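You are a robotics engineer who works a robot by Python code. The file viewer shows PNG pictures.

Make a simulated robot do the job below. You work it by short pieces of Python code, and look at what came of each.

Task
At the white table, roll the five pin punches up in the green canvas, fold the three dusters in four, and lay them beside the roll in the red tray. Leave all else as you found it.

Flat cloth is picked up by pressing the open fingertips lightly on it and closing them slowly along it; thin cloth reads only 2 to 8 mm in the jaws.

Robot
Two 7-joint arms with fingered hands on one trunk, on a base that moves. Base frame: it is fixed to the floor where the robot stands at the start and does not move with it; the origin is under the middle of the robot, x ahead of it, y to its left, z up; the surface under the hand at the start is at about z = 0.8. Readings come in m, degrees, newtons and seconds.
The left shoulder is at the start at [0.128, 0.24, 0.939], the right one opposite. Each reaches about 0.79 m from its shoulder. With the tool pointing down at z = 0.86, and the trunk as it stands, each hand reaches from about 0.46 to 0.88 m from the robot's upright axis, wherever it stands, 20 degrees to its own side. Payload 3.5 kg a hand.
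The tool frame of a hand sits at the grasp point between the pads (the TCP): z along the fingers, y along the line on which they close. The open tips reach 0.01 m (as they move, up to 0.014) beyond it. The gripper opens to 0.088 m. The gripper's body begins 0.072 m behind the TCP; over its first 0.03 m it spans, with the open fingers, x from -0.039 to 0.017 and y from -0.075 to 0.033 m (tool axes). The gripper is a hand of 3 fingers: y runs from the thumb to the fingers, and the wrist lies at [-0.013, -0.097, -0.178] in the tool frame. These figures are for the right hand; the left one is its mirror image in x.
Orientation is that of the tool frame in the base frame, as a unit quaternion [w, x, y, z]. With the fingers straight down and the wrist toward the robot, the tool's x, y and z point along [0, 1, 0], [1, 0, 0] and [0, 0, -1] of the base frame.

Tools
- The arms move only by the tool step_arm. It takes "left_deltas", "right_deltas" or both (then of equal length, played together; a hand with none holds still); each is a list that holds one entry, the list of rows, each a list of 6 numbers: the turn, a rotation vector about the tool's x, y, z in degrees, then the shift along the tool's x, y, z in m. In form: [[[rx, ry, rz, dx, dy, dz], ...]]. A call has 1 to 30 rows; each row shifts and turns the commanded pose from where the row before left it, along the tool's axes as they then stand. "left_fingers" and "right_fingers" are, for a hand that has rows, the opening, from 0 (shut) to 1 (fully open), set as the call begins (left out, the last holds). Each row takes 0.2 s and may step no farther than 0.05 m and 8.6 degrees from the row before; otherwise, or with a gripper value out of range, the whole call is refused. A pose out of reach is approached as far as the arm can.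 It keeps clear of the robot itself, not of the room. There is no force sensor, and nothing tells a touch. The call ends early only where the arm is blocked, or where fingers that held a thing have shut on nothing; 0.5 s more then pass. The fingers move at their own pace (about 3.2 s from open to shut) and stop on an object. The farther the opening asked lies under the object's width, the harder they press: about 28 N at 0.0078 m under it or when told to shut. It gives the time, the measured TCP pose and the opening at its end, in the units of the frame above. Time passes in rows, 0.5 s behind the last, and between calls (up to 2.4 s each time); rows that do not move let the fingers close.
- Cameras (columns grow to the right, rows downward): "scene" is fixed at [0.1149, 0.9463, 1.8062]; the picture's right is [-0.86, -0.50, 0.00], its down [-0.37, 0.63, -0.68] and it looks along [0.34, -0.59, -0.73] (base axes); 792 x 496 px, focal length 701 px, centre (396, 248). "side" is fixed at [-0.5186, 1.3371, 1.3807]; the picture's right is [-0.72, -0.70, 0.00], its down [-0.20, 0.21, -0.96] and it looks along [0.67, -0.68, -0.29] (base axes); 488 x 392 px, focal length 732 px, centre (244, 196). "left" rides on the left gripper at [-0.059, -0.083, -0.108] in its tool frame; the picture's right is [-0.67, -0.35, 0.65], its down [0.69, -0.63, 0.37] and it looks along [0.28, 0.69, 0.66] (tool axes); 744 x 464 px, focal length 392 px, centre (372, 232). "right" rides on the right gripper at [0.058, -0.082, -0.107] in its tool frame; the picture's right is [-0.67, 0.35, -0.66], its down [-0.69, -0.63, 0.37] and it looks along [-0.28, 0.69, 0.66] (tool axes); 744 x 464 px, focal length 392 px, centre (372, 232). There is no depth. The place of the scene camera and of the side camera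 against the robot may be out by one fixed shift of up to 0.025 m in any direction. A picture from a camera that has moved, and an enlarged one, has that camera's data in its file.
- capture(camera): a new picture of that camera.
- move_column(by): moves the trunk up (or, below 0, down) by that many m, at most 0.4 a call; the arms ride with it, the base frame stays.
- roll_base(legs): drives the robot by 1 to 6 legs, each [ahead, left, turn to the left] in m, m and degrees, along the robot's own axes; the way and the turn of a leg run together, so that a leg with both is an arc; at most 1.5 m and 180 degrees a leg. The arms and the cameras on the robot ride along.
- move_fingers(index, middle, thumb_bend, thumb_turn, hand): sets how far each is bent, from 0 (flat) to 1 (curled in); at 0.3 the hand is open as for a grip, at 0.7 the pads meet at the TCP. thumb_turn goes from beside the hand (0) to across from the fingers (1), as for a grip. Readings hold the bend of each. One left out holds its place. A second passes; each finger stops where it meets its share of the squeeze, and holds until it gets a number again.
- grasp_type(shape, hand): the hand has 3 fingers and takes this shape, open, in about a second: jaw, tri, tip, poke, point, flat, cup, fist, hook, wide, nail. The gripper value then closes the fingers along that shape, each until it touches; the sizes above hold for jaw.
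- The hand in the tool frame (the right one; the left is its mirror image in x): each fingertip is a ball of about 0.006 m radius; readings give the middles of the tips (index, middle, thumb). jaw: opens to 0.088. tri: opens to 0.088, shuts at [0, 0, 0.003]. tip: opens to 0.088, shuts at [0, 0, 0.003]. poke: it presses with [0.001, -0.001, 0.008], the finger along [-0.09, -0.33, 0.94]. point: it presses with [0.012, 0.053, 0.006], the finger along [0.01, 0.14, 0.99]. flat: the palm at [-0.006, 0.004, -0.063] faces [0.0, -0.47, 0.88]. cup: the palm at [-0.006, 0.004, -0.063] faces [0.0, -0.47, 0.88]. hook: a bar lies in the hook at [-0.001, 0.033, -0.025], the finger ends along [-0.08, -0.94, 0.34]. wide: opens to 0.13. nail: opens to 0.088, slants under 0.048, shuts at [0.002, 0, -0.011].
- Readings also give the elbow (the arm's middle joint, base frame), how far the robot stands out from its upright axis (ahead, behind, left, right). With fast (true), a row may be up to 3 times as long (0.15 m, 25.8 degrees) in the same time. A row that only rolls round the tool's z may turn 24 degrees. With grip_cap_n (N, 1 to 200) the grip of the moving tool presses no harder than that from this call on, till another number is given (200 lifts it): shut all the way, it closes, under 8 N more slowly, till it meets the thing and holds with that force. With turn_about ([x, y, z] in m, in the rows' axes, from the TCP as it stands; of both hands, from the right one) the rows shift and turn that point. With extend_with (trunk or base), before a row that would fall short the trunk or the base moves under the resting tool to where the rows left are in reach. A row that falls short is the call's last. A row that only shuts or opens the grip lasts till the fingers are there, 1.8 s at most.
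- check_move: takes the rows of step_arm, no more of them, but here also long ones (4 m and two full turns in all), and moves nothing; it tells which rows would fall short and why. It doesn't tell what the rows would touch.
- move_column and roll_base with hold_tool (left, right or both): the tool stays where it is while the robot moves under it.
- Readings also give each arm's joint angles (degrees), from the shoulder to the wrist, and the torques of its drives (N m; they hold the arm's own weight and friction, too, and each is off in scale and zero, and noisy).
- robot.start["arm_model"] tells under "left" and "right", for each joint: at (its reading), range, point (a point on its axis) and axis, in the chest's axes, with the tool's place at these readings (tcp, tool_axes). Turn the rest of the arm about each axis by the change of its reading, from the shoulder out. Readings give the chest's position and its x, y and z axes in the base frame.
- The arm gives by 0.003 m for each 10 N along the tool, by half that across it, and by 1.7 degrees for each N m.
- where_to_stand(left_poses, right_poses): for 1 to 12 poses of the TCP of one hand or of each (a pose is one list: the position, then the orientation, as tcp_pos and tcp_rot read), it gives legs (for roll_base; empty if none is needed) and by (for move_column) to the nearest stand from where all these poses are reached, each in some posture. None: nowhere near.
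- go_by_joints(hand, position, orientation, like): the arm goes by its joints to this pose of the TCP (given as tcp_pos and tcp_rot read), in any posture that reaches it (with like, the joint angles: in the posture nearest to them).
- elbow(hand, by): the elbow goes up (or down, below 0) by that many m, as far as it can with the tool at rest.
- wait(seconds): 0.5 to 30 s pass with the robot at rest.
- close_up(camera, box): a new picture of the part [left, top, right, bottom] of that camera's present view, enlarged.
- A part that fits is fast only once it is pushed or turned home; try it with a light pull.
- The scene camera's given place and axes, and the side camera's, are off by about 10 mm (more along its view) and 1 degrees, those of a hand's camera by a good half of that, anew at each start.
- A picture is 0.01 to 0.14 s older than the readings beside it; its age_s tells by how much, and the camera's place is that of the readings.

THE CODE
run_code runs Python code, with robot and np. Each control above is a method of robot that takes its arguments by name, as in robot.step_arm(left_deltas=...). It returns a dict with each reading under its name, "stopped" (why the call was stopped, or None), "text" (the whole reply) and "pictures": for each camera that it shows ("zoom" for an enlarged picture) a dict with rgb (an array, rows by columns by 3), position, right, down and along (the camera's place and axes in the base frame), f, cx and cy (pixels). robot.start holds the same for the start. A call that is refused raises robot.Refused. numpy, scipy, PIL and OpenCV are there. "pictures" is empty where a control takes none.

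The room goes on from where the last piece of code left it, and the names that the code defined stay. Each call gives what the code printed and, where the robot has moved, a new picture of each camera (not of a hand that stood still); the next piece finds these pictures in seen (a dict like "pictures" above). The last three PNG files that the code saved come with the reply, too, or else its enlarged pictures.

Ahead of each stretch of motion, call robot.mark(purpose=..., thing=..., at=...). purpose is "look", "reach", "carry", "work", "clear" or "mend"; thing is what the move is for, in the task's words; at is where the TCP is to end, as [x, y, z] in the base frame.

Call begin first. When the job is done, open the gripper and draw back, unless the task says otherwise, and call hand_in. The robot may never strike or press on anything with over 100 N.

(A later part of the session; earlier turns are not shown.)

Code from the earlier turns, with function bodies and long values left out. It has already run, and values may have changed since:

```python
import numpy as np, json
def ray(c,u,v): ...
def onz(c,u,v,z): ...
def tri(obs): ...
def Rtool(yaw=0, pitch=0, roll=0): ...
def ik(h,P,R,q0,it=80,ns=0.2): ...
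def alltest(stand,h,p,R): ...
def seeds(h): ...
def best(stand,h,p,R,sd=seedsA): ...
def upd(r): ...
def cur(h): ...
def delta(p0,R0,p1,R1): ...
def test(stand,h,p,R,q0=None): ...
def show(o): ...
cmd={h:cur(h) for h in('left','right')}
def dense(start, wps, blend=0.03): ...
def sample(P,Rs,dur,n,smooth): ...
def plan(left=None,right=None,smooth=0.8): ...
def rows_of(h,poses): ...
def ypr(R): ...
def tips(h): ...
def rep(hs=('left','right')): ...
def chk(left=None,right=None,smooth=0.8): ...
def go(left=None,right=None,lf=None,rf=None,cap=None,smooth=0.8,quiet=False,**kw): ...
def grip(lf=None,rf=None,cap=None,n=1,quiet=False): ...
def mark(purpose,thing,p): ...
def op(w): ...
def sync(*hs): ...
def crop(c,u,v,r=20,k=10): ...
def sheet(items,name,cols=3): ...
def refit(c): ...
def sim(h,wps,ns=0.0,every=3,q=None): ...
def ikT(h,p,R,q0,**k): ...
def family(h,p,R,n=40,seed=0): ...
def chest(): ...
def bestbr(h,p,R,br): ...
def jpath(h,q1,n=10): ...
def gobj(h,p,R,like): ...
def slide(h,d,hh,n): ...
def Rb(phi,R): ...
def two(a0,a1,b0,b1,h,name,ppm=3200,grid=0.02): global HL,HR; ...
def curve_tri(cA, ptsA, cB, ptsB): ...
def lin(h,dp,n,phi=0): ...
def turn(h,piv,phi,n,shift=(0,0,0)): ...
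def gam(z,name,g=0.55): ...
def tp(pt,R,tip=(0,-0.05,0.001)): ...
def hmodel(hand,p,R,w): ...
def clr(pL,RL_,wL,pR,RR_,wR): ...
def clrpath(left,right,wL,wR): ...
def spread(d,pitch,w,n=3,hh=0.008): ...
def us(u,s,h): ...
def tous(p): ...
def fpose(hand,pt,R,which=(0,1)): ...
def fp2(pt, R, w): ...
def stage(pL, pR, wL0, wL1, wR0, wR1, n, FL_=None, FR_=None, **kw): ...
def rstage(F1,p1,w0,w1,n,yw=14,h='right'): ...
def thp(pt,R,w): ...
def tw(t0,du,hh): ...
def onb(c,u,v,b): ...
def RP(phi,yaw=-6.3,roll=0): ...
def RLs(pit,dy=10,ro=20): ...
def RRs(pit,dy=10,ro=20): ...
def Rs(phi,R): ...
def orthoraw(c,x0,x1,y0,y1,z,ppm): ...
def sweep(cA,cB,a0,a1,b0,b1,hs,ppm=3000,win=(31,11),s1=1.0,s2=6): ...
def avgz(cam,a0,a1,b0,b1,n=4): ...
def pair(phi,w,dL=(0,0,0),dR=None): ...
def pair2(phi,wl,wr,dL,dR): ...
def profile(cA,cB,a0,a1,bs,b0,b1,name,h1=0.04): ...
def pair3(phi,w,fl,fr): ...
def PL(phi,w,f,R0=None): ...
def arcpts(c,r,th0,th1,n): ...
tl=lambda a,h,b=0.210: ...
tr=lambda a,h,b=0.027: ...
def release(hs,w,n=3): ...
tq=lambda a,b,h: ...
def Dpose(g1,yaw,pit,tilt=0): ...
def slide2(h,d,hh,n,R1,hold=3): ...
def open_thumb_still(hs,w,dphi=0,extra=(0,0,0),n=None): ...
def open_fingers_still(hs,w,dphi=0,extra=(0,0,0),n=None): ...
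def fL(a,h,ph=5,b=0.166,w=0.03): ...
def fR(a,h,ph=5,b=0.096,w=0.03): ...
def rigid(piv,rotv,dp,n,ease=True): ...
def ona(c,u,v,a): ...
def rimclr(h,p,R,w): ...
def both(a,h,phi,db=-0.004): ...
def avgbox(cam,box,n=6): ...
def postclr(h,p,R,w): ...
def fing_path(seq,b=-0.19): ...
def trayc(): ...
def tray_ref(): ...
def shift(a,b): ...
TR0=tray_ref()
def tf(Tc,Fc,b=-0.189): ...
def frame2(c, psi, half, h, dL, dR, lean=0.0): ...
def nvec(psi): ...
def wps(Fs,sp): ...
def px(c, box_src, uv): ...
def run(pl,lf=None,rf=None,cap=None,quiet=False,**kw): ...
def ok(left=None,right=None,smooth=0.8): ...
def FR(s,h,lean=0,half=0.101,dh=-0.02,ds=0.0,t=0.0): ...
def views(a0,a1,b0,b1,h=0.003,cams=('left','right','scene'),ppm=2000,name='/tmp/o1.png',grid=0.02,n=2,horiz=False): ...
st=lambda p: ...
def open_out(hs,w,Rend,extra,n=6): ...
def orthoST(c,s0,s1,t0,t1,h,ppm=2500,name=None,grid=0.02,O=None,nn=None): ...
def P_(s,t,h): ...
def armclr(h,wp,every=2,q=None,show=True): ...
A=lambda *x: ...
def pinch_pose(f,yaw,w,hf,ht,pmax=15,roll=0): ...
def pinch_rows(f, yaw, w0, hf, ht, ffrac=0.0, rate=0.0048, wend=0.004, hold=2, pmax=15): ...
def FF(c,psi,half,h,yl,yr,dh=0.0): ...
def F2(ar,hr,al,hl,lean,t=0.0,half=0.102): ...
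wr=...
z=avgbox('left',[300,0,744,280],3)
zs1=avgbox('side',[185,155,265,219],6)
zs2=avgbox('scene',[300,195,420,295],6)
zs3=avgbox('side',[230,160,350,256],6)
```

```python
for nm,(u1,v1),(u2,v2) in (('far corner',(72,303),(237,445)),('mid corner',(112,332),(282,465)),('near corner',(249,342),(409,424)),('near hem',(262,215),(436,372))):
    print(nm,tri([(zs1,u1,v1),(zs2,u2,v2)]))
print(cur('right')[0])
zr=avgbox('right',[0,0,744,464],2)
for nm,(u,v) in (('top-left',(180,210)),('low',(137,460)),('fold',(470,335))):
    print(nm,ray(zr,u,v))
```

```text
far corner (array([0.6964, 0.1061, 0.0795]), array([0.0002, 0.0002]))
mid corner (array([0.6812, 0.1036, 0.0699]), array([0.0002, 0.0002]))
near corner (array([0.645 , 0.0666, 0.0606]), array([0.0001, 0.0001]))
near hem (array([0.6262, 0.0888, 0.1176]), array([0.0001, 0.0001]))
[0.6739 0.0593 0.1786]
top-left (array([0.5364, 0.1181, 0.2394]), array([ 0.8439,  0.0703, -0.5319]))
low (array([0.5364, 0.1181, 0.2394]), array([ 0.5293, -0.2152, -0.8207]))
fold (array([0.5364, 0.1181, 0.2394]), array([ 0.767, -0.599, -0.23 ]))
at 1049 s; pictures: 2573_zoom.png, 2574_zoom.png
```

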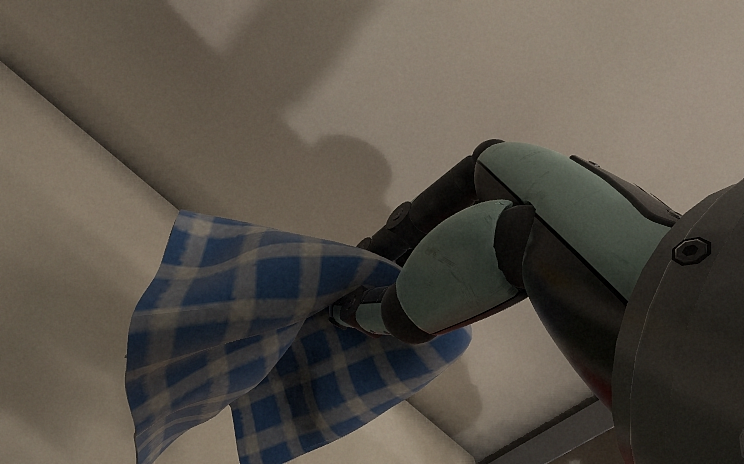

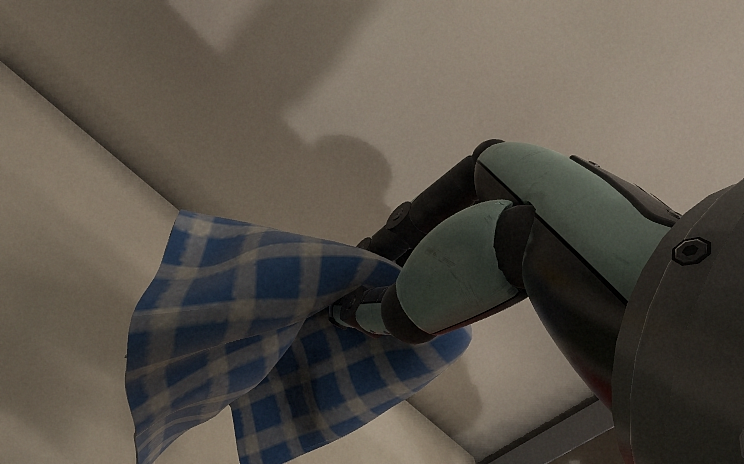

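```python
R28=Rtool(0,28,0)
wr=[(A(0.684,-0.085,0.176),R28,0.016),(A(0.685,-0.118,0.142),R28,0.008),(A(0.684,-0.145,0.131),R28,0.006),(A(0.680,-0.175,0.124),Rtool(0,29,0),0.005)]
mark('carry','blue duster',(0.603,-0.188,0.045))
try: go(right=wr)
except RuntimeError as e: print(e)
z=avgbox('side',[230,150,350,246],4);gam(z,'/tmp/a.png',0.6)
z=avgbox('scene',[340,140,500,270],4);gam(z,'/tmp/b.png',0.7)
```

```text
right p [ 0.6797 -0.177   0.1218] ypr [-0.5 28.6  0.2] off [-0.3 -2.  -2.2] w 0.0 el [ 0.3  -0.39  0.29] q [ 34  81 -40 124  24 -58  98]
    tips [[0.683, -0.1726, 0.1202], [0.6838, -0.1865, 0.1191], [0.6716, -0.1781, 0.1139]] bend [0.71, 0.71, 0.68, 1.0]
at 1056 s; pictures: scene, right, side, a.png, b.png
```

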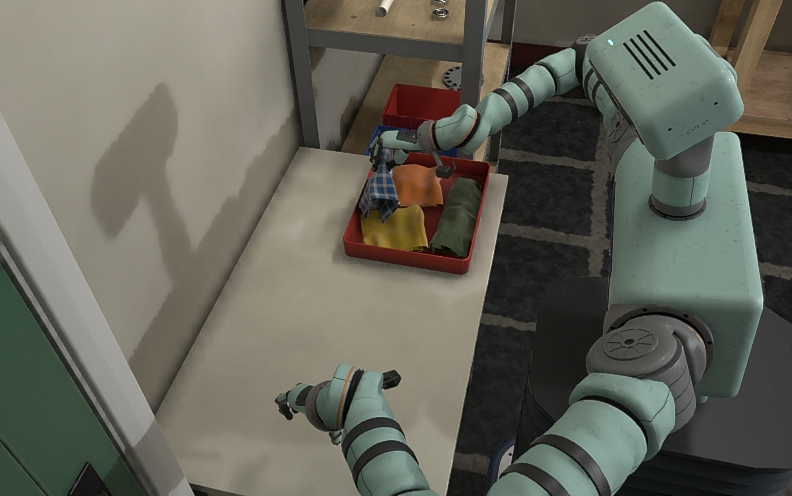

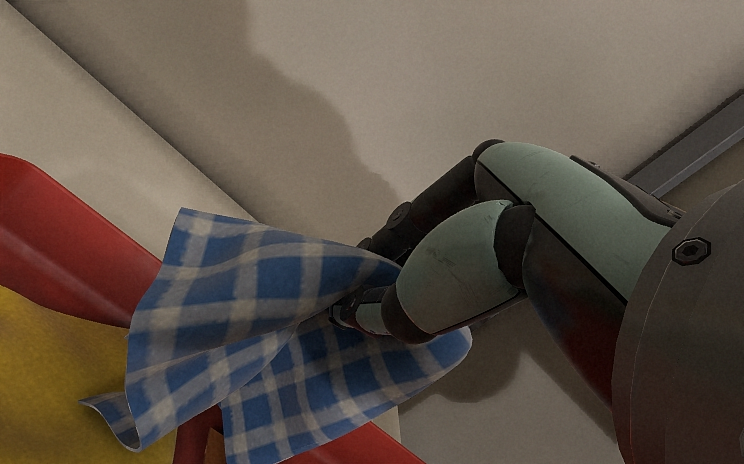

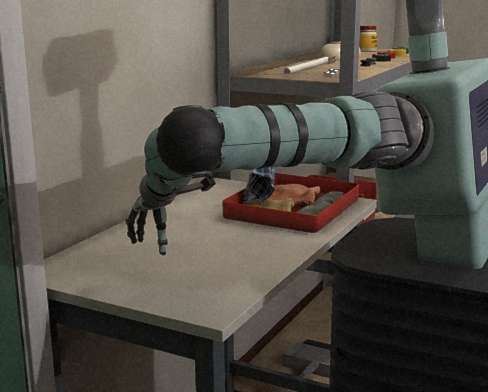

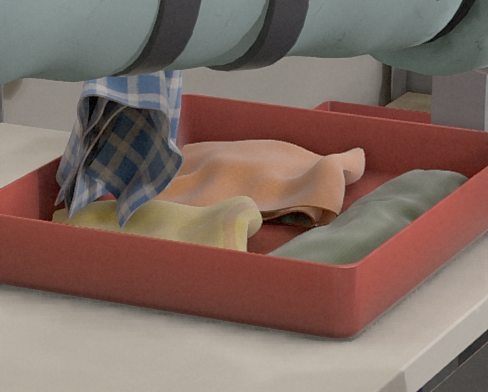

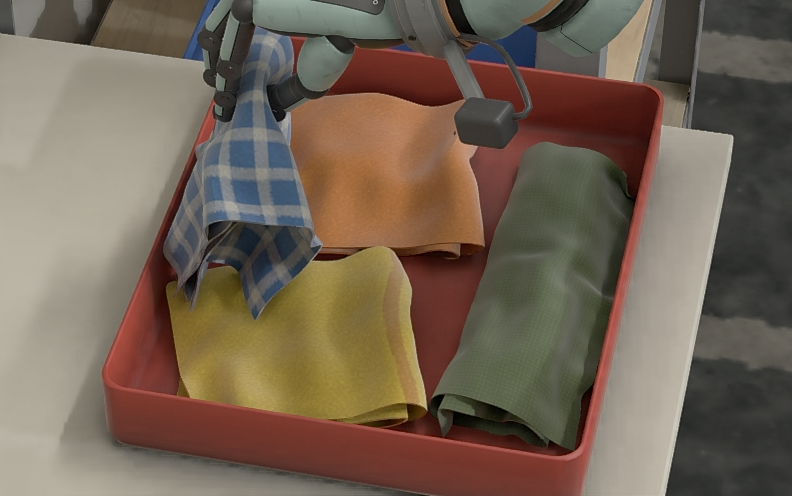

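```python
R29=Rtool(0,29,0)
wr=[(A(0.664,-0.183,0.117),R29,0.005),(A(0.640,-0.185,0.109),R29,0.006),(A(0.608,-0.185,0.095),Rtool(0,30,0),0.006),(A(0.585,-0.185,0.076),Rtool(0,30,0),0.006)]
try: go(right=wr)
except RuntimeError as e: print(e)
z=avgbox('side',[230,150,350,246],4);gam(z,'/tmp/a.png',0.6)
z=avgbox('scene',[340,140,500,270],4);gam(z,'/tmp/b.png',0.7)
```

```text
right p [ 0.5843 -0.1855  0.0743] ypr [-0.4 30.1  0.2] off [-0.7 -0.5 -1.7] w 0.0 el [ 0.24 -0.4   0.29] q [ 10  87 -36 136   0 -61 116]
    tips [[0.5876, -0.1811, 0.0728], [0.5884, -0.195, 0.0717], [0.5764, -0.1866, 0.0661]] bend [0.71, 0.71, 0.68, 1.0]
at 1061 s; pictures: scene, right, side, a.png, b.png
```

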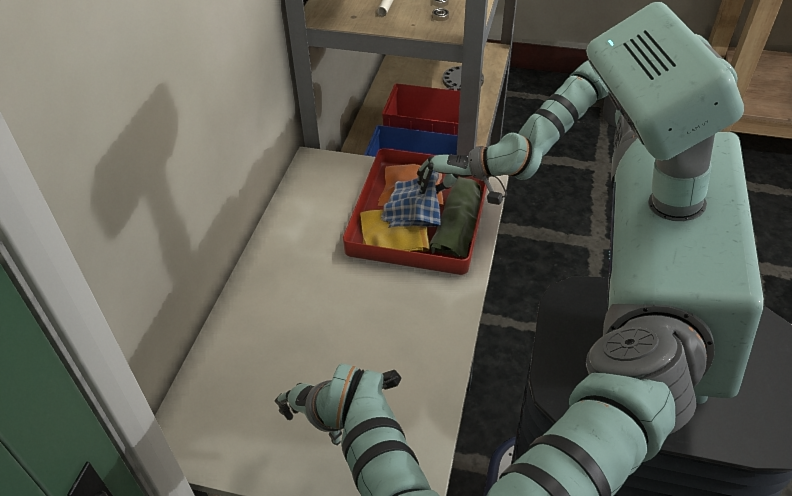

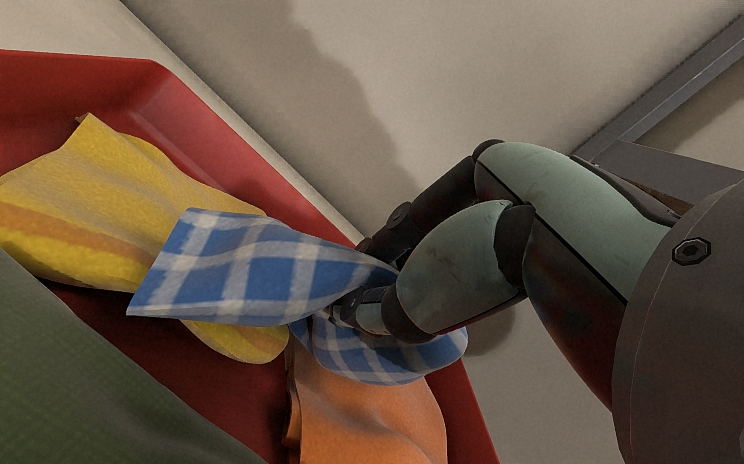

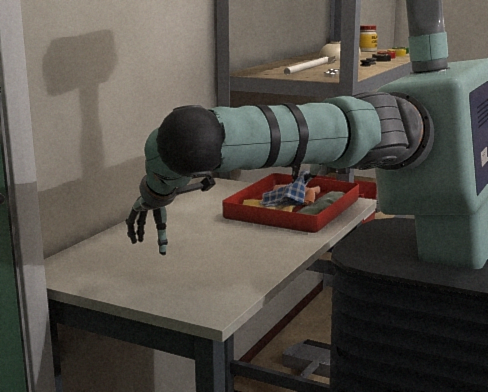

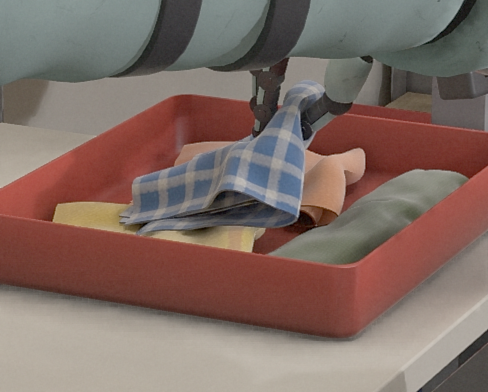

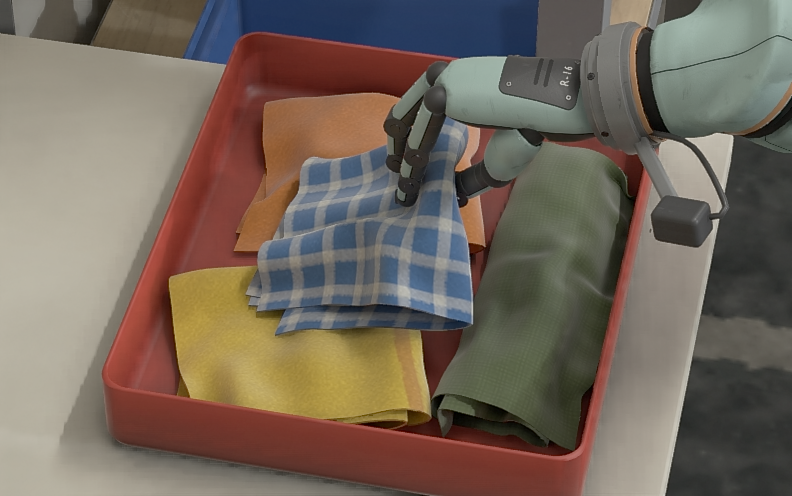

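```python
wr=[(A(0.595,-0.185,0.055),Rtool(0,23,0),0.005),(A(0.604,-0.185,0.039),Rtool(0,16,0),0.004)]
try: go(right=wr)
except RuntimeError as e: print(e)
z=avgbox('side',[230,150,350,246],4);gam(z,'/tmp/a.png',0.6)
z=avgbox('scene',[340,140,500,270],4);gam(z,'/tmp/b.png',0.7)
```

```text
right p [ 0.6039 -0.185   0.0378] ypr [-0.3 16.3 -0.1] off [-0.1 -0.  -1.2] w 0.0 el [ 0.28 -0.39  0.29] q [ 25  84 -45 128  24 -58 100]
    tips [[0.6067, -0.1806, 0.0355], [0.6073, -0.1945, 0.0344], [0.5943, -0.1862, 0.0318]] bend [0.71, 0.71, 0.68, 1.0]
at 1063 s; pictures: scene, right, side, a.png, b.png
```

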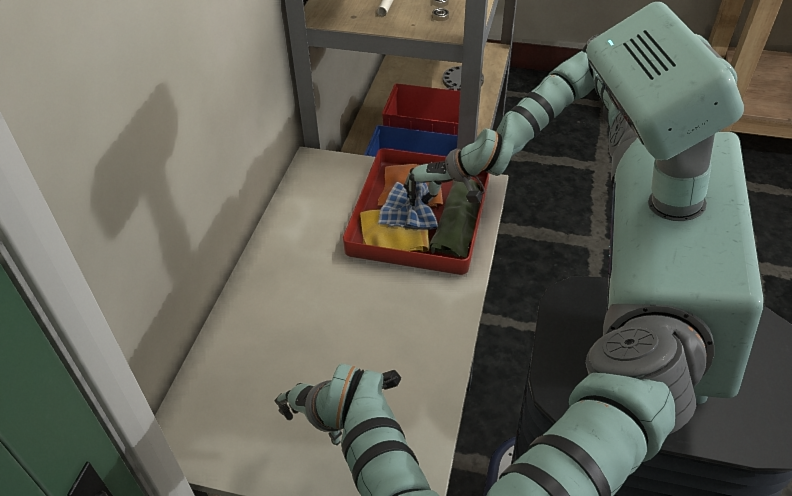

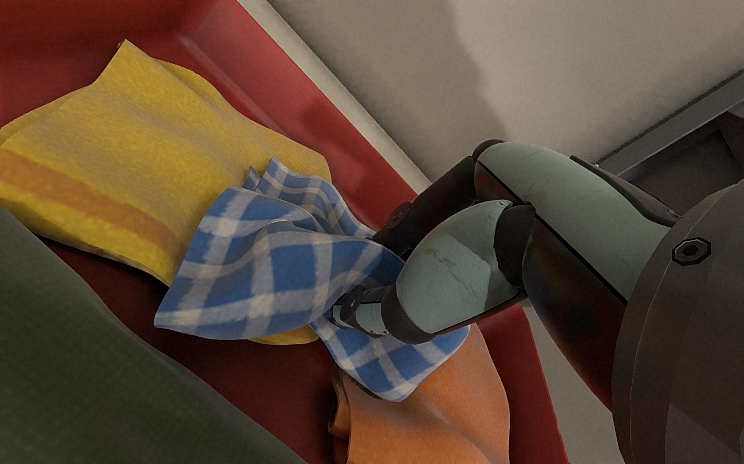

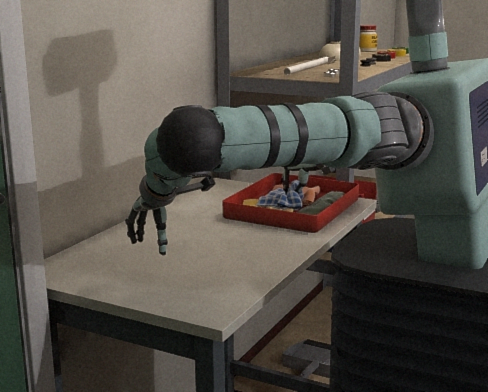

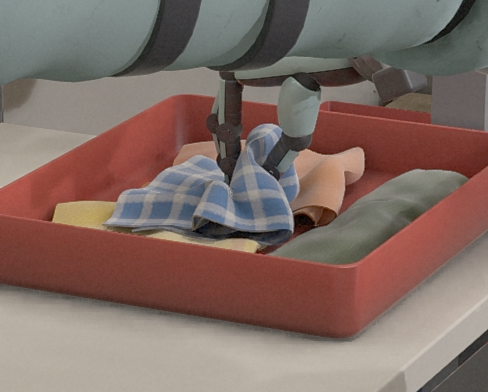

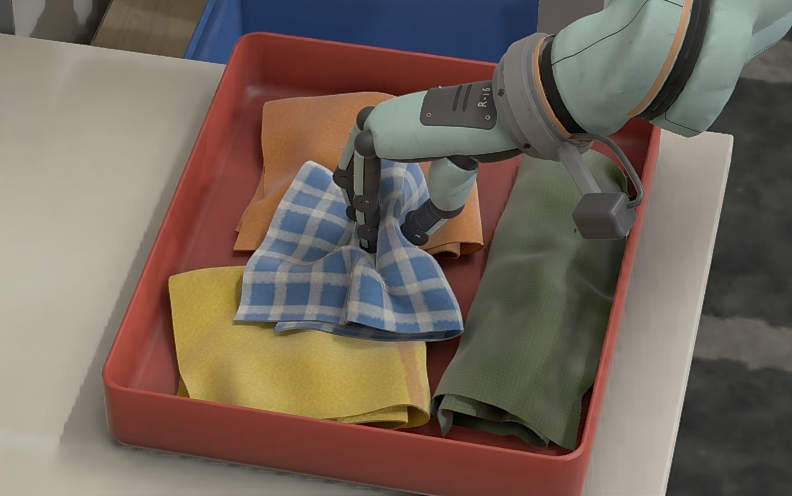

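```python
mark('clear','blue duster',(0.59,-0.185,0.05))
open_out(['right'],0.036,{'right':Rtool(0,-5,0)},(0.002,0,0.006),7)
z=avgbox('side',[230,150,350,246],4);gam(z,'/tmp/a.png',0.6)
z=avgbox('scene',[340,140,500,270],4);gam(z,'/tmp/b.png',0.7)
```

```text
right p [ 0.5863 -0.1853  0.0462] ypr [-0.  -4.7  0. ] off [ 0.1 -0.3 -1.6] w 0.035 el [ 0.31 -0.39  0.32] q [ 41  88 -52 125  65 -64  82]
    tips [[0.6096, -0.1797, 0.0418], [0.6097, -0.195, 0.0413], [0.5607, -0.1857, 0.0451]] bend [0.54, 0.54, 0.54, 1.0]
at 1065 s; pictures: scene, right, side, a.png, b.png
```

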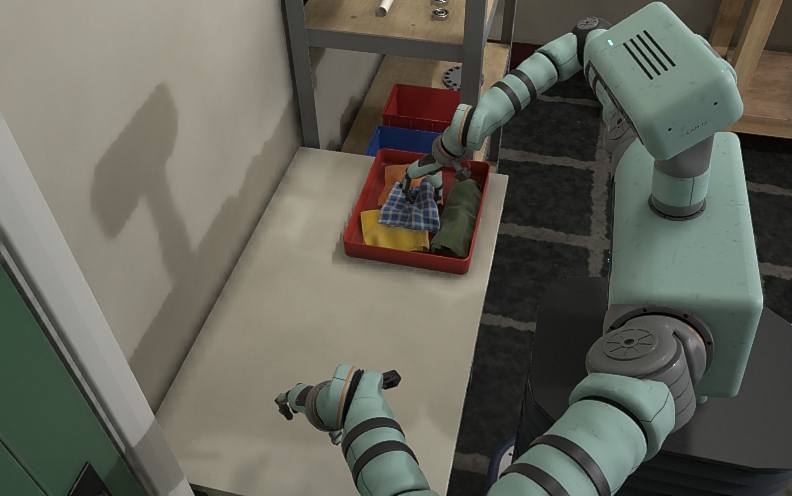

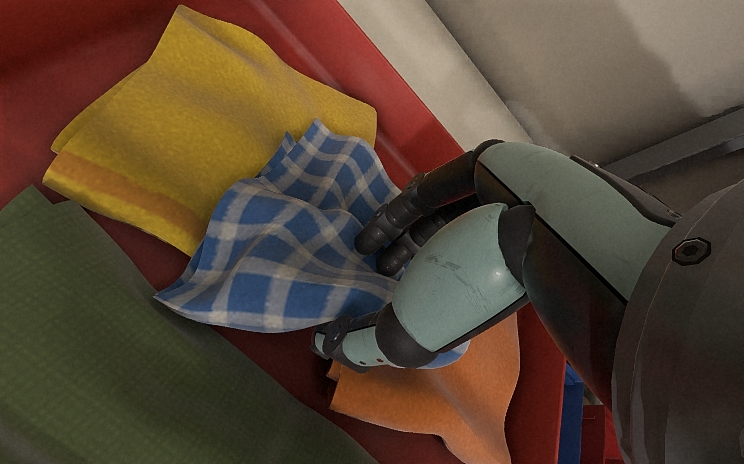

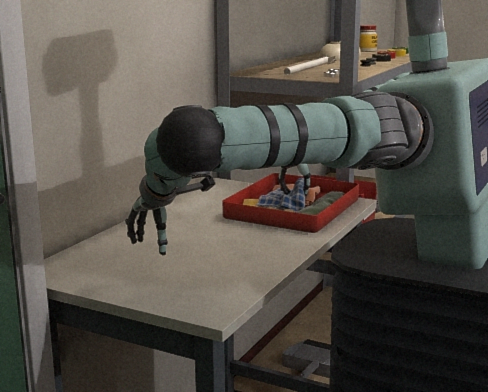

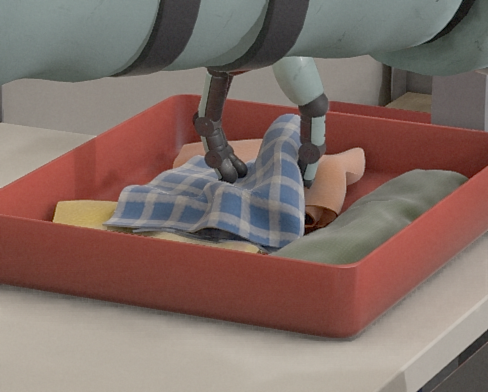

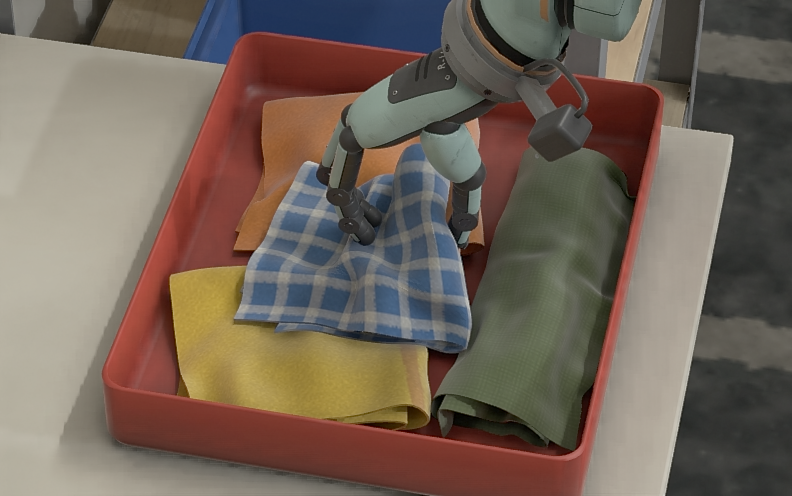

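```python
sync('right');p,R=cmd['right']
mark('clear','blue duster',(0.582,-0.185,0.095))
go(right=[(p+A(-0.004,0,0.016),R,0.005),(A(0.582,-0.185,0.095),Rtool(0,0,0),0.010)])
zs1=avgbox('side',[230,150,350,246],4);gam(zs1,'/tmp/a.png',0.6)
zs2=avgbox('scene',[340,140,500,270],4);gam(zs2,'/tmp/b.png',0.7)
```

```text
right p [ 0.5817 -0.1849  0.095 ] ypr [-0.1 -0.5  0.1] off [-0.3  0.1 -0. ] w 0.035 el [ 0.29 -0.39  0.36] q [ 42  95 -48 131  66 -63  84]
    tips [[0.6053, -0.1794, 0.0923], [0.6054, -0.1947, 0.0919], [0.5563, -0.1853, 0.092]] bend [0.54, 0.54, 0.54, 1.0]
at 1067 s; pictures: scene, right, side, a.png, b.png
```

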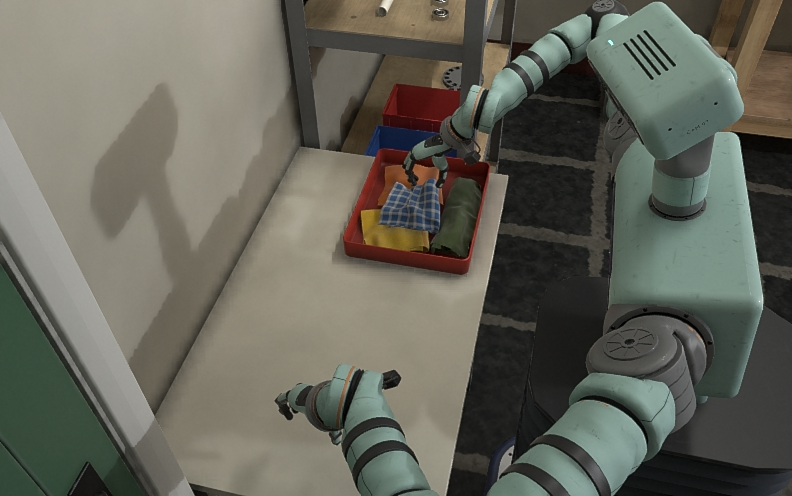

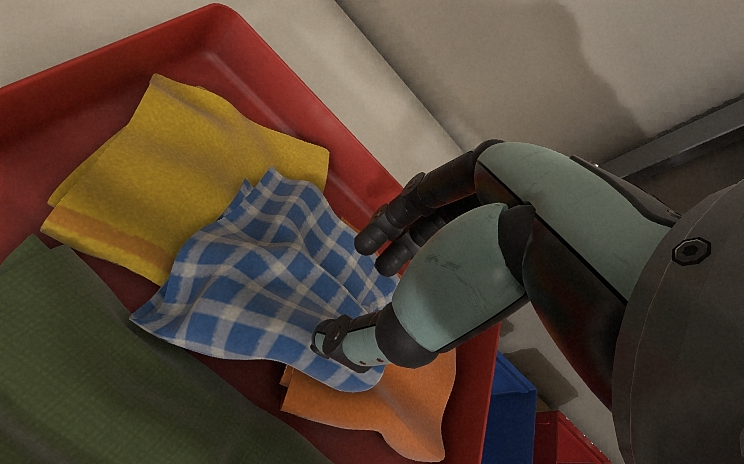

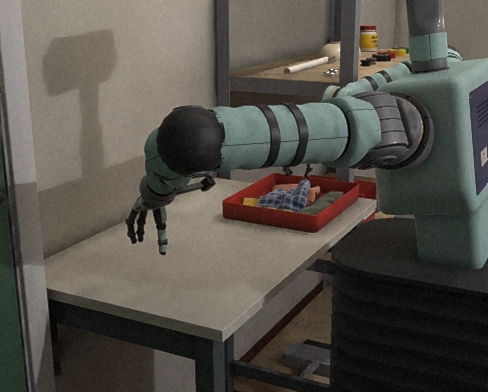

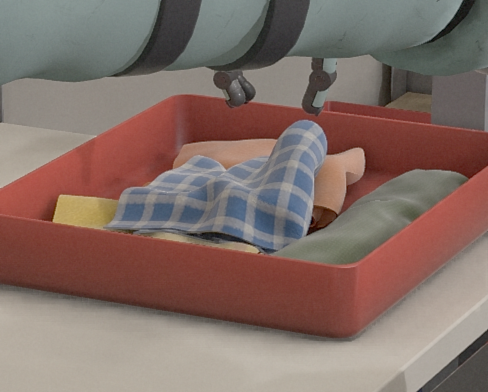

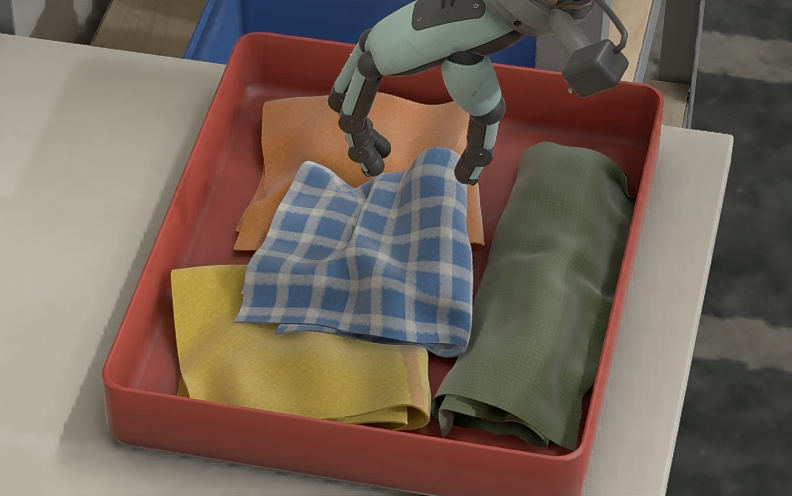

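```python
zs1=avgbox('side',[250,170,325,230],8);gam(zs1,'/tmp/a.png',0.6)
zs2=avgbox('scene',[368,168,468,240],8);gam(zs2,'/tmp/b.png',0.7)
zr=avgbox('right',[110,150,460,420],4);gam(zr,'/tmp/c.png',0.65)
```

```text
at 1067 s; pictures: a.png, b.png, c.png
```

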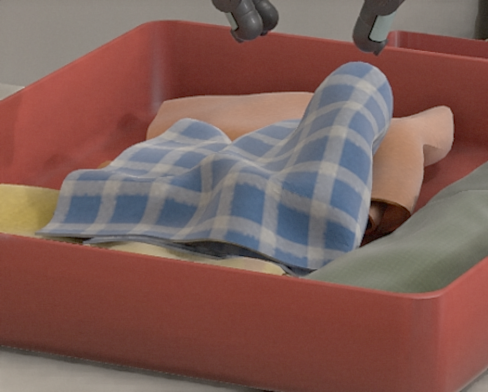

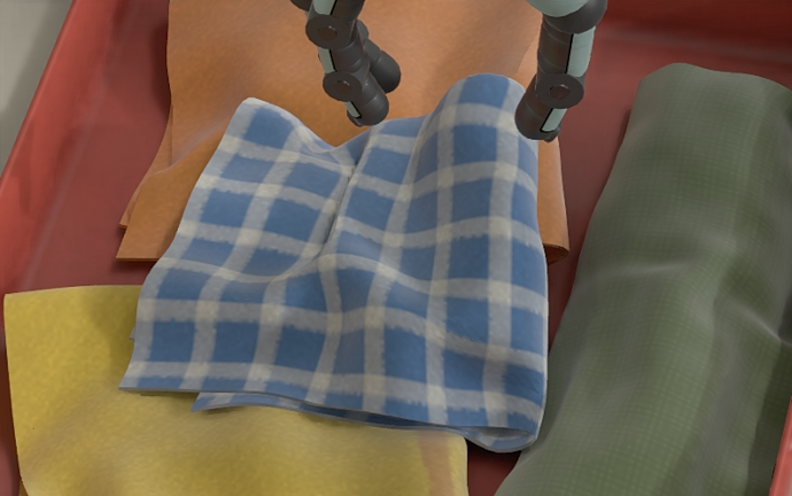

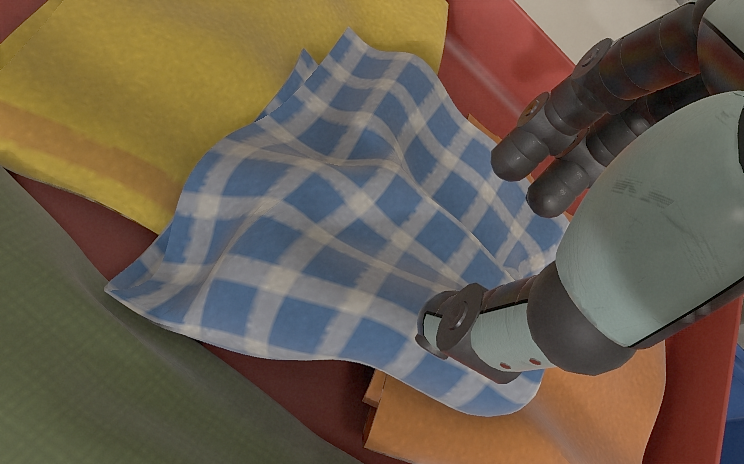

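```python
for nm,o in (('fold corner top',[(zs1,358,63),(zs2,488,75)]),('far right corner',[(zs1,187,119),(zs2,250,99)]),('far left top corner',[(zs1,38,234),(zs2,120,387),(zr,349,29)]),('under corner',[(zs1,85,243),(zs2,193,409),(zr,304,50)]),('near left',[(zs2,508,452),(zr,106,290)]),('hem ridge',[(zs1,228,158),(zs2,325,262)])):
    print(nm,tri(o))
print(shift(TR0,tray_ref()))
```

```text
fold corner top (array([ 0.5813, -0.2301,  0.0674]), array([0.0002, 0.0002]))
far right corner (array([ 0.6596, -0.2424,  0.0315]), array([0.001, 0.001]))
far left top corner (array([ 0.6695, -0.1275,  0.0138]), array([0.0004, 0.0006, 0.0003]))
under corner (array([ 0.646 , -0.1217,  0.0153]), array([0.    , 0.0002, 0.0002]))
near left (array([ 0.55  , -0.1306,  0.0092]), array([0.0031, 0.0031]))
hem ridge (array([ 0.614 , -0.1719,  0.0386]), array([0.0042, 0.0042]))
[-0.  0.]
at 1067 s; pictures: 2645_zoom.png, 2646_zoom.png, 2647_zoom.png
```

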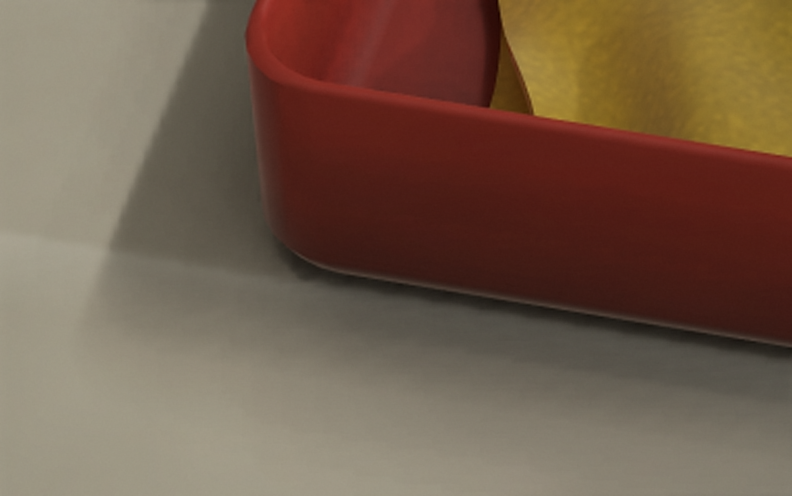

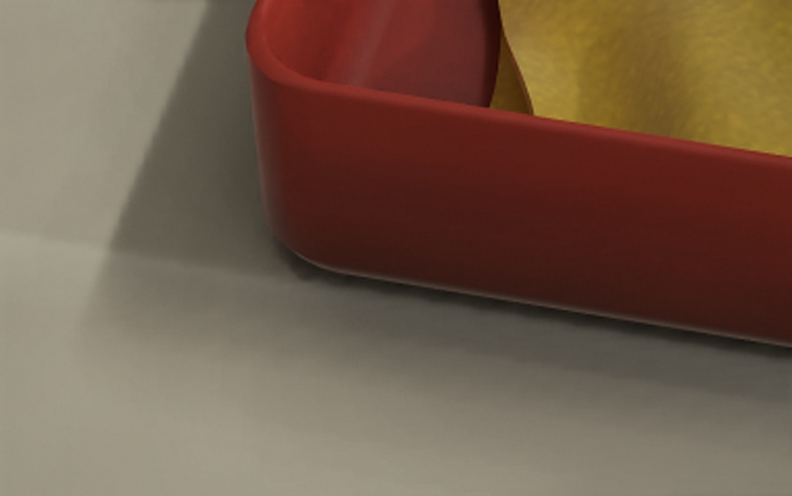

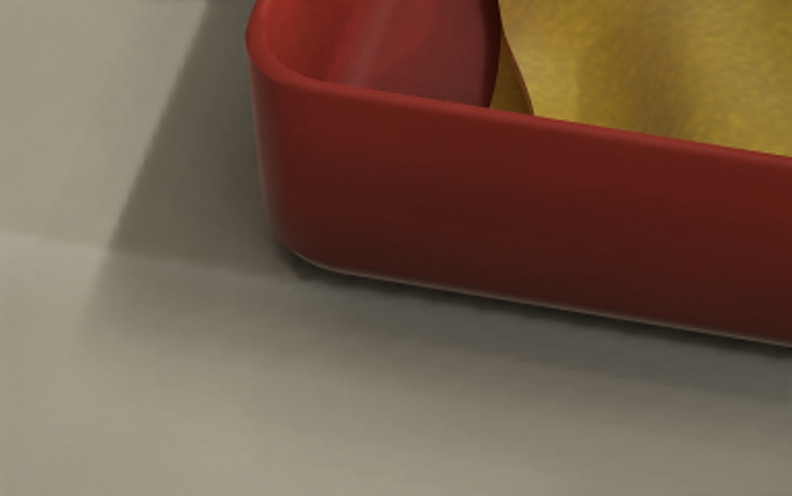

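```python
print('roll far edge',onz(zs2,605,200,0.008),onz(zs2,630,110,0.008),onz(zs2,560,340,0.008))
print('orange near corner',onz(zs2,568,250,0.015))
R0=Rtool(0,0,0)
wr=[(A(0.584,-0.221,0.088),R0,0.006),(A(0.581,-0.221,0.05),R0,0.006),(A(0.578,-0.221,0.025),R0,0.004)]
q,o=armclr('right',wr,4)
print(rimclr('right',wr[-1][0],R0,0.012))
P,r=hmodel('right',wr[-1][0],R0,0.012)
for x,rr in zip(P,r):
    if x[2]<0.09: print(np.round(x,3),rr)
```

```text
roll far edge [ 0.5468 -0.2485  0.008 ] [ 0.5473 -0.2921  0.008 ] [ 0.5479 -0.1834  0.008 ]
orange near corner [ 0.5522 -0.2158  0.015 ]
0 [ 0.58 -0.19  0.09] err 0.000 m 13 post 0.084 hand 0.110 [ 42  94 -48 131  66 -63  84] el [ 0.29 -0.39  0.35] wr [ 0.49 -0.2   0.27]
4 [ 0.58 -0.21  0.09] err 0.000 m 16 post 0.073 hand 0.088 [ 40  97 -48 128  65 -57  80] el [ 0.28 -0.4   0.37] wr [ 0.49 -0.22  0.27]
8 [ 0.58 -0.22  0.08] err 0.000 m 18 post 0.067 hand 0.076 [ 38  97 -49 126  62 -53  78] el [ 0.28 -0.4   0.36] wr [ 0.49 -0.23  0.26]
12 [ 0.58 -0.22  0.05] err 0.000 m 19 post 0.067 hand 0.076 [ 36  95 -50 125  57 -52  80] el [ 0.28 -0.4   0.35] wr [ 0.48 -0.23  0.23]
16 [ 0.58 -0.22  0.04] err 0.000 m 20 post 0.068 hand 0.077 [ 34  93 -50 124  54 -52  81] el [ 0.28 -0.4   0.34] wr [ 0.48 -0.23  0.22]
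20 [ 0.58 -0.22  0.02] err 0.000 m 21 post 0.068 hand 0.077 [ 33  91 -51 123  51 -51  82] el [ 0.28 -0.4   0.33] wr [ 0.48 -0.23  0.2 ]
(np.float64(0.0572), 3)
[ 0.566 -0.221  0.022] 0.008
[ 0.562 -0.221  0.045] 0.009
[ 0.547 -0.221  0.065] 0.012
[ 0.59  -0.223  0.022] 0.013
[ 0.603 -0.223  0.043] 0.015
[ 0.611 -0.223  0.065] 0.016
at 1067 s; pictures: none, as the robot has not moved
```

```python
mark('work','blue duster (press its fold flat)',(0.578,-0.221,0.025))
try: go(right=wr,rf=op(0.013))
except RuntimeError as e: print(e)
zs1=avgbox('side',[250,170,325,230],4);gam(zs1,'/tmp/a.png',0.6)
zs2=avgbox('scene',[340,140,500,270],4);gam(zs2,'/tmp/b.png',0.7)
```

```text
right p [ 0.5769 -0.2208  0.0255] ypr [-0.1 -0.5  0.1] off [-1.1  0.2  0.5] w 0.0148 el [ 0.28 -0.4   0.33] q [ 32  92 -50 124  52 -51  82]
    tips [[0.5897, -0.2155, 0.0224], [0.5898, -0.2307, 0.0226], [0.5629, -0.2216, 0.0233]] bend [0.64, 0.64, 0.63, 1.0]
at 1072 s; pictures: scene, right, side, a.png, b.png
```

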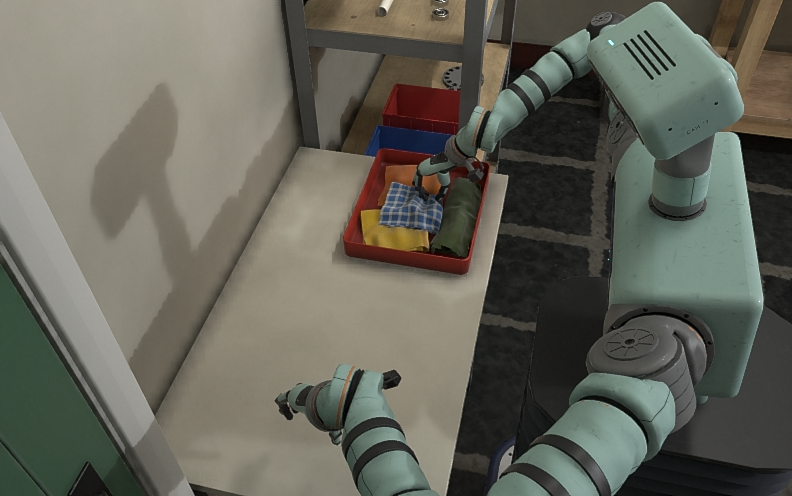

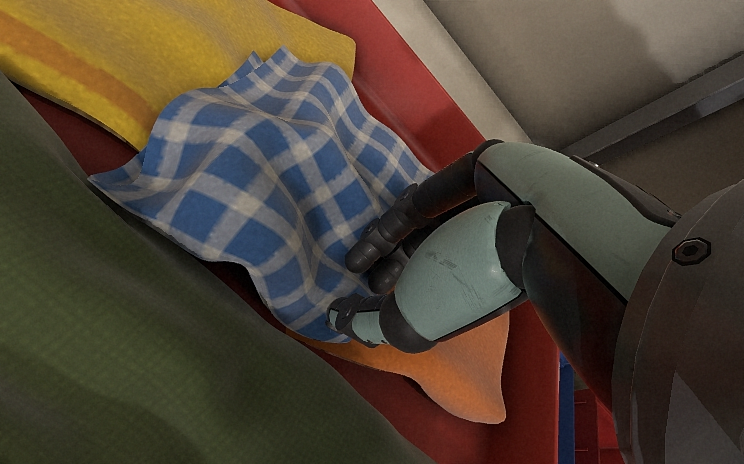

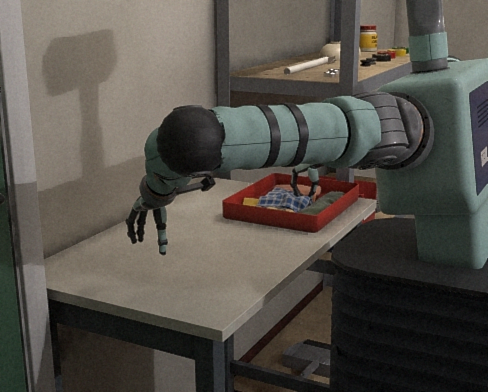

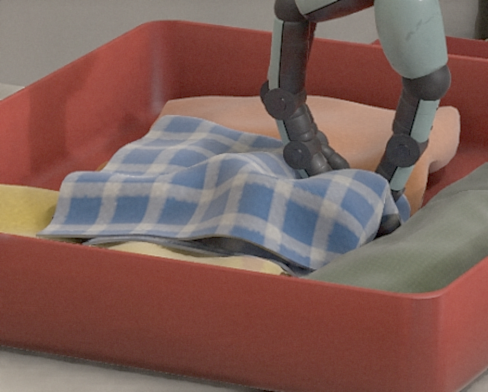

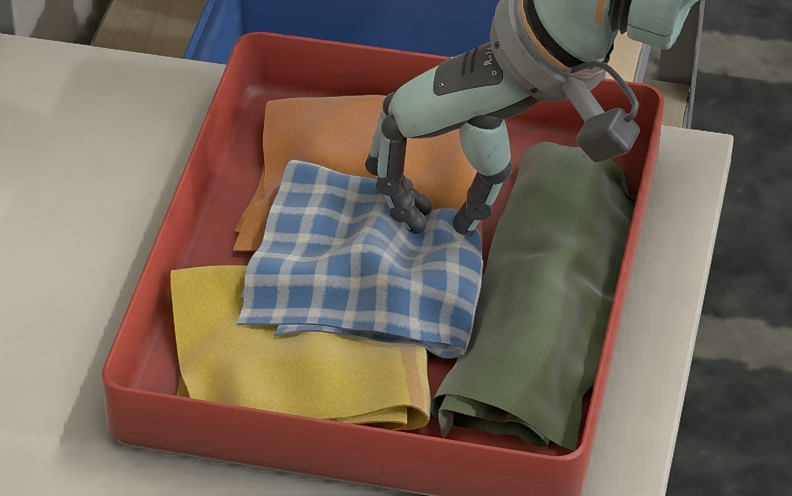

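```python
try: go(right=[(A(0.578,-0.221,0.021),R0,0.002)])
except RuntimeError as e: print(e)
mark('clear','blue duster',(0.58,-0.205,0.10))
try: go(right=[(A(0.578,-0.221,0.045),R0,0.005),(A(0.58,-0.205,0.10),R0,0.012)])
except RuntimeError as e: print(e)
zs1=avgbox('side',[250,170,325,230],6);gam(zs1,'/tmp/a.png',0.6)
zs2=avgbox('scene',[340,140,500,270],6);gam(zs2,'/tmp/b.png',0.7)
```

```text
right p [ 0.5766 -0.2207  0.0228] ypr [ 0.1 -0.4  0.1] off [-1.4  0.3  1.8] w 0.0133 el [ 0.28 -0.4   0.33] q [ 32  92 -50 124  51 -51  82]
    tips [[0.5888, -0.2166, 0.019], [0.5895, -0.2306, 0.0199], [0.5626, -0.2215, 0.0206]] bend [0.64, 0.64, 0.63, 1.0]
right p [ 0.5793 -0.2049  0.1001] ypr [-0.1 -0.5  0.1] off [-0.7  0.1  0.1] w 0.0144 el [ 0.27 -0.39  0.38] q [ 40  99 -46 130  67 -58  80]
    tips [[0.5911, -0.1991, 0.0974], [0.5922, -0.2148, 0.0972], [0.5653, -0.2056, 0.0979]] bend [0.64, 0.64, 0.63, 1.0]
at 1076 s; pictures: scene, right, side, a.png, b.png
```

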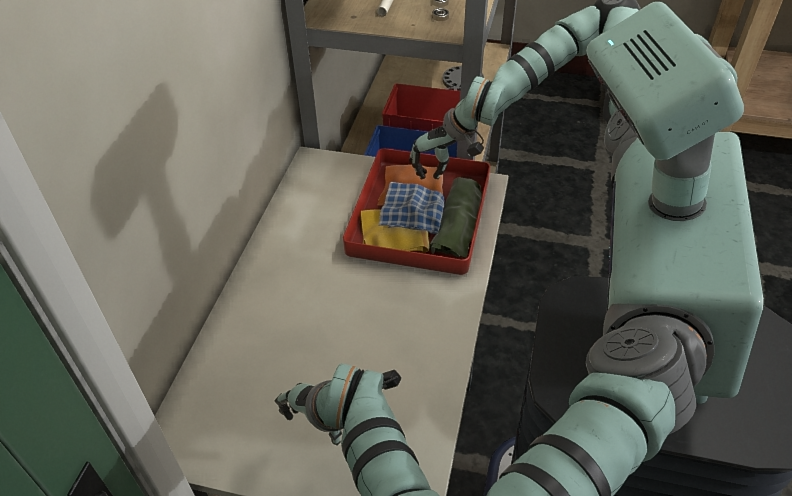

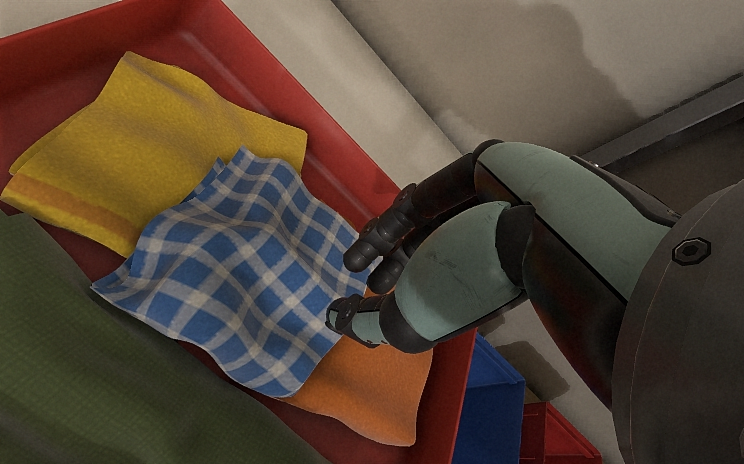

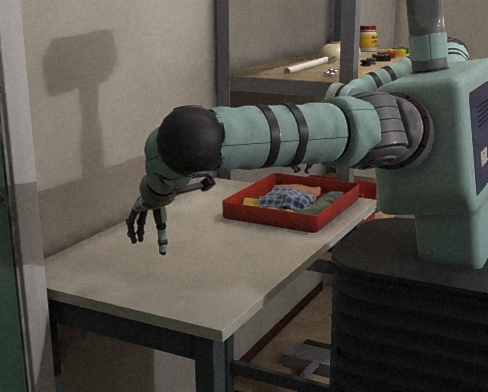

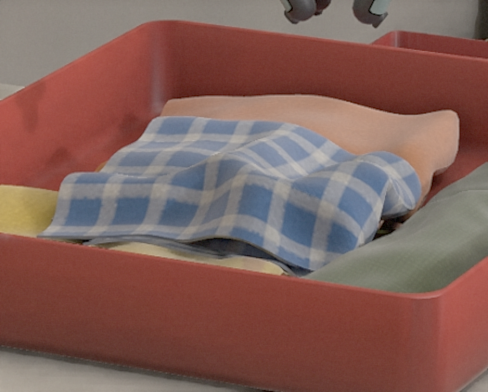

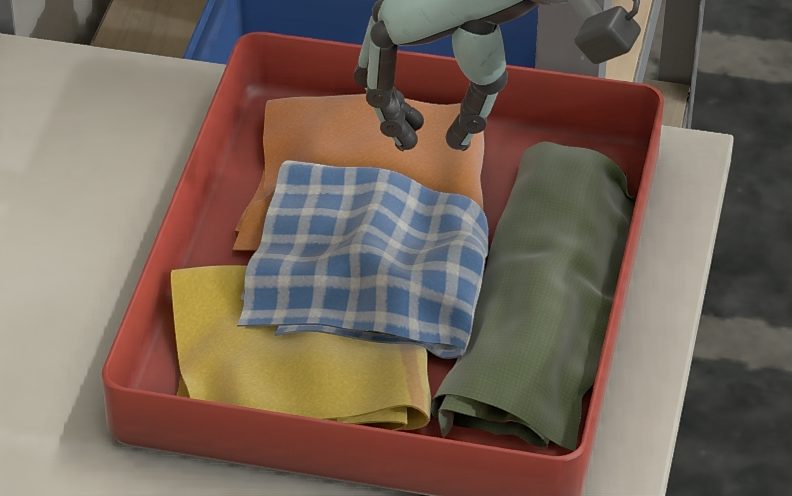

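```python
wr=[(A(0.575,-0.16,0.16),Rtool(0,6,0),0.016),(A(0.57,-0.10,0.20),Rtool(0,10,0),0.016)]
q,o=armclr('right',wr,3)
print(ok(None,wr))
```

```text
0 [ 0.58 -0.2   0.1 ] err 0.000 m 13 post 0.080 hand 0.096 [ 40  98 -46 131  67 -59  81] el [ 0.28 -0.4   0.37] wr [ 0.48 -0.21  0.28]
3 [ 0.58 -0.17  0.14] err 0.000 m 8 post 0.100 hand 0.125 [ 44  99 -43 136  68 -66  88] el [ 0.28 -0.39  0.38] wr [ 0.47 -0.19  0.31]
6 [ 0.57 -0.14  0.17] err 0.000 m 2 post 0.113 hand 0.160 [ 50  95 -41 142  72 -77  96] el [ 0.3  -0.39  0.37] wr [ 0.45 -0.15  0.34]
9 [ 0.57 -0.1   0.2 ] err 0.000 m 0 post 0.107 hand 0.199 [  41   74  -20  144   82 -108  102] el [ 0.34 -0.37  0.28] wr [ 0.44 -0.12  0.36]
10 [ 0.57 -0.1   0.2 ] err 0.000 m 0 post 0.105 hand 0.203 [  38   64  -13  144   86 -121  102] el [ 0.35 -0.35  0.23] wr [ 0.44 -0.11  0.36]
11 rows: every row is in reach
right fingertips at the last pose, as now bent (base frame): [[0.586, 0.073, 0.999], [0.591, 0.057, 0.999], [0.563, 0.06, 0.996]]
None
at 1076 s; pictures: scene, side
```

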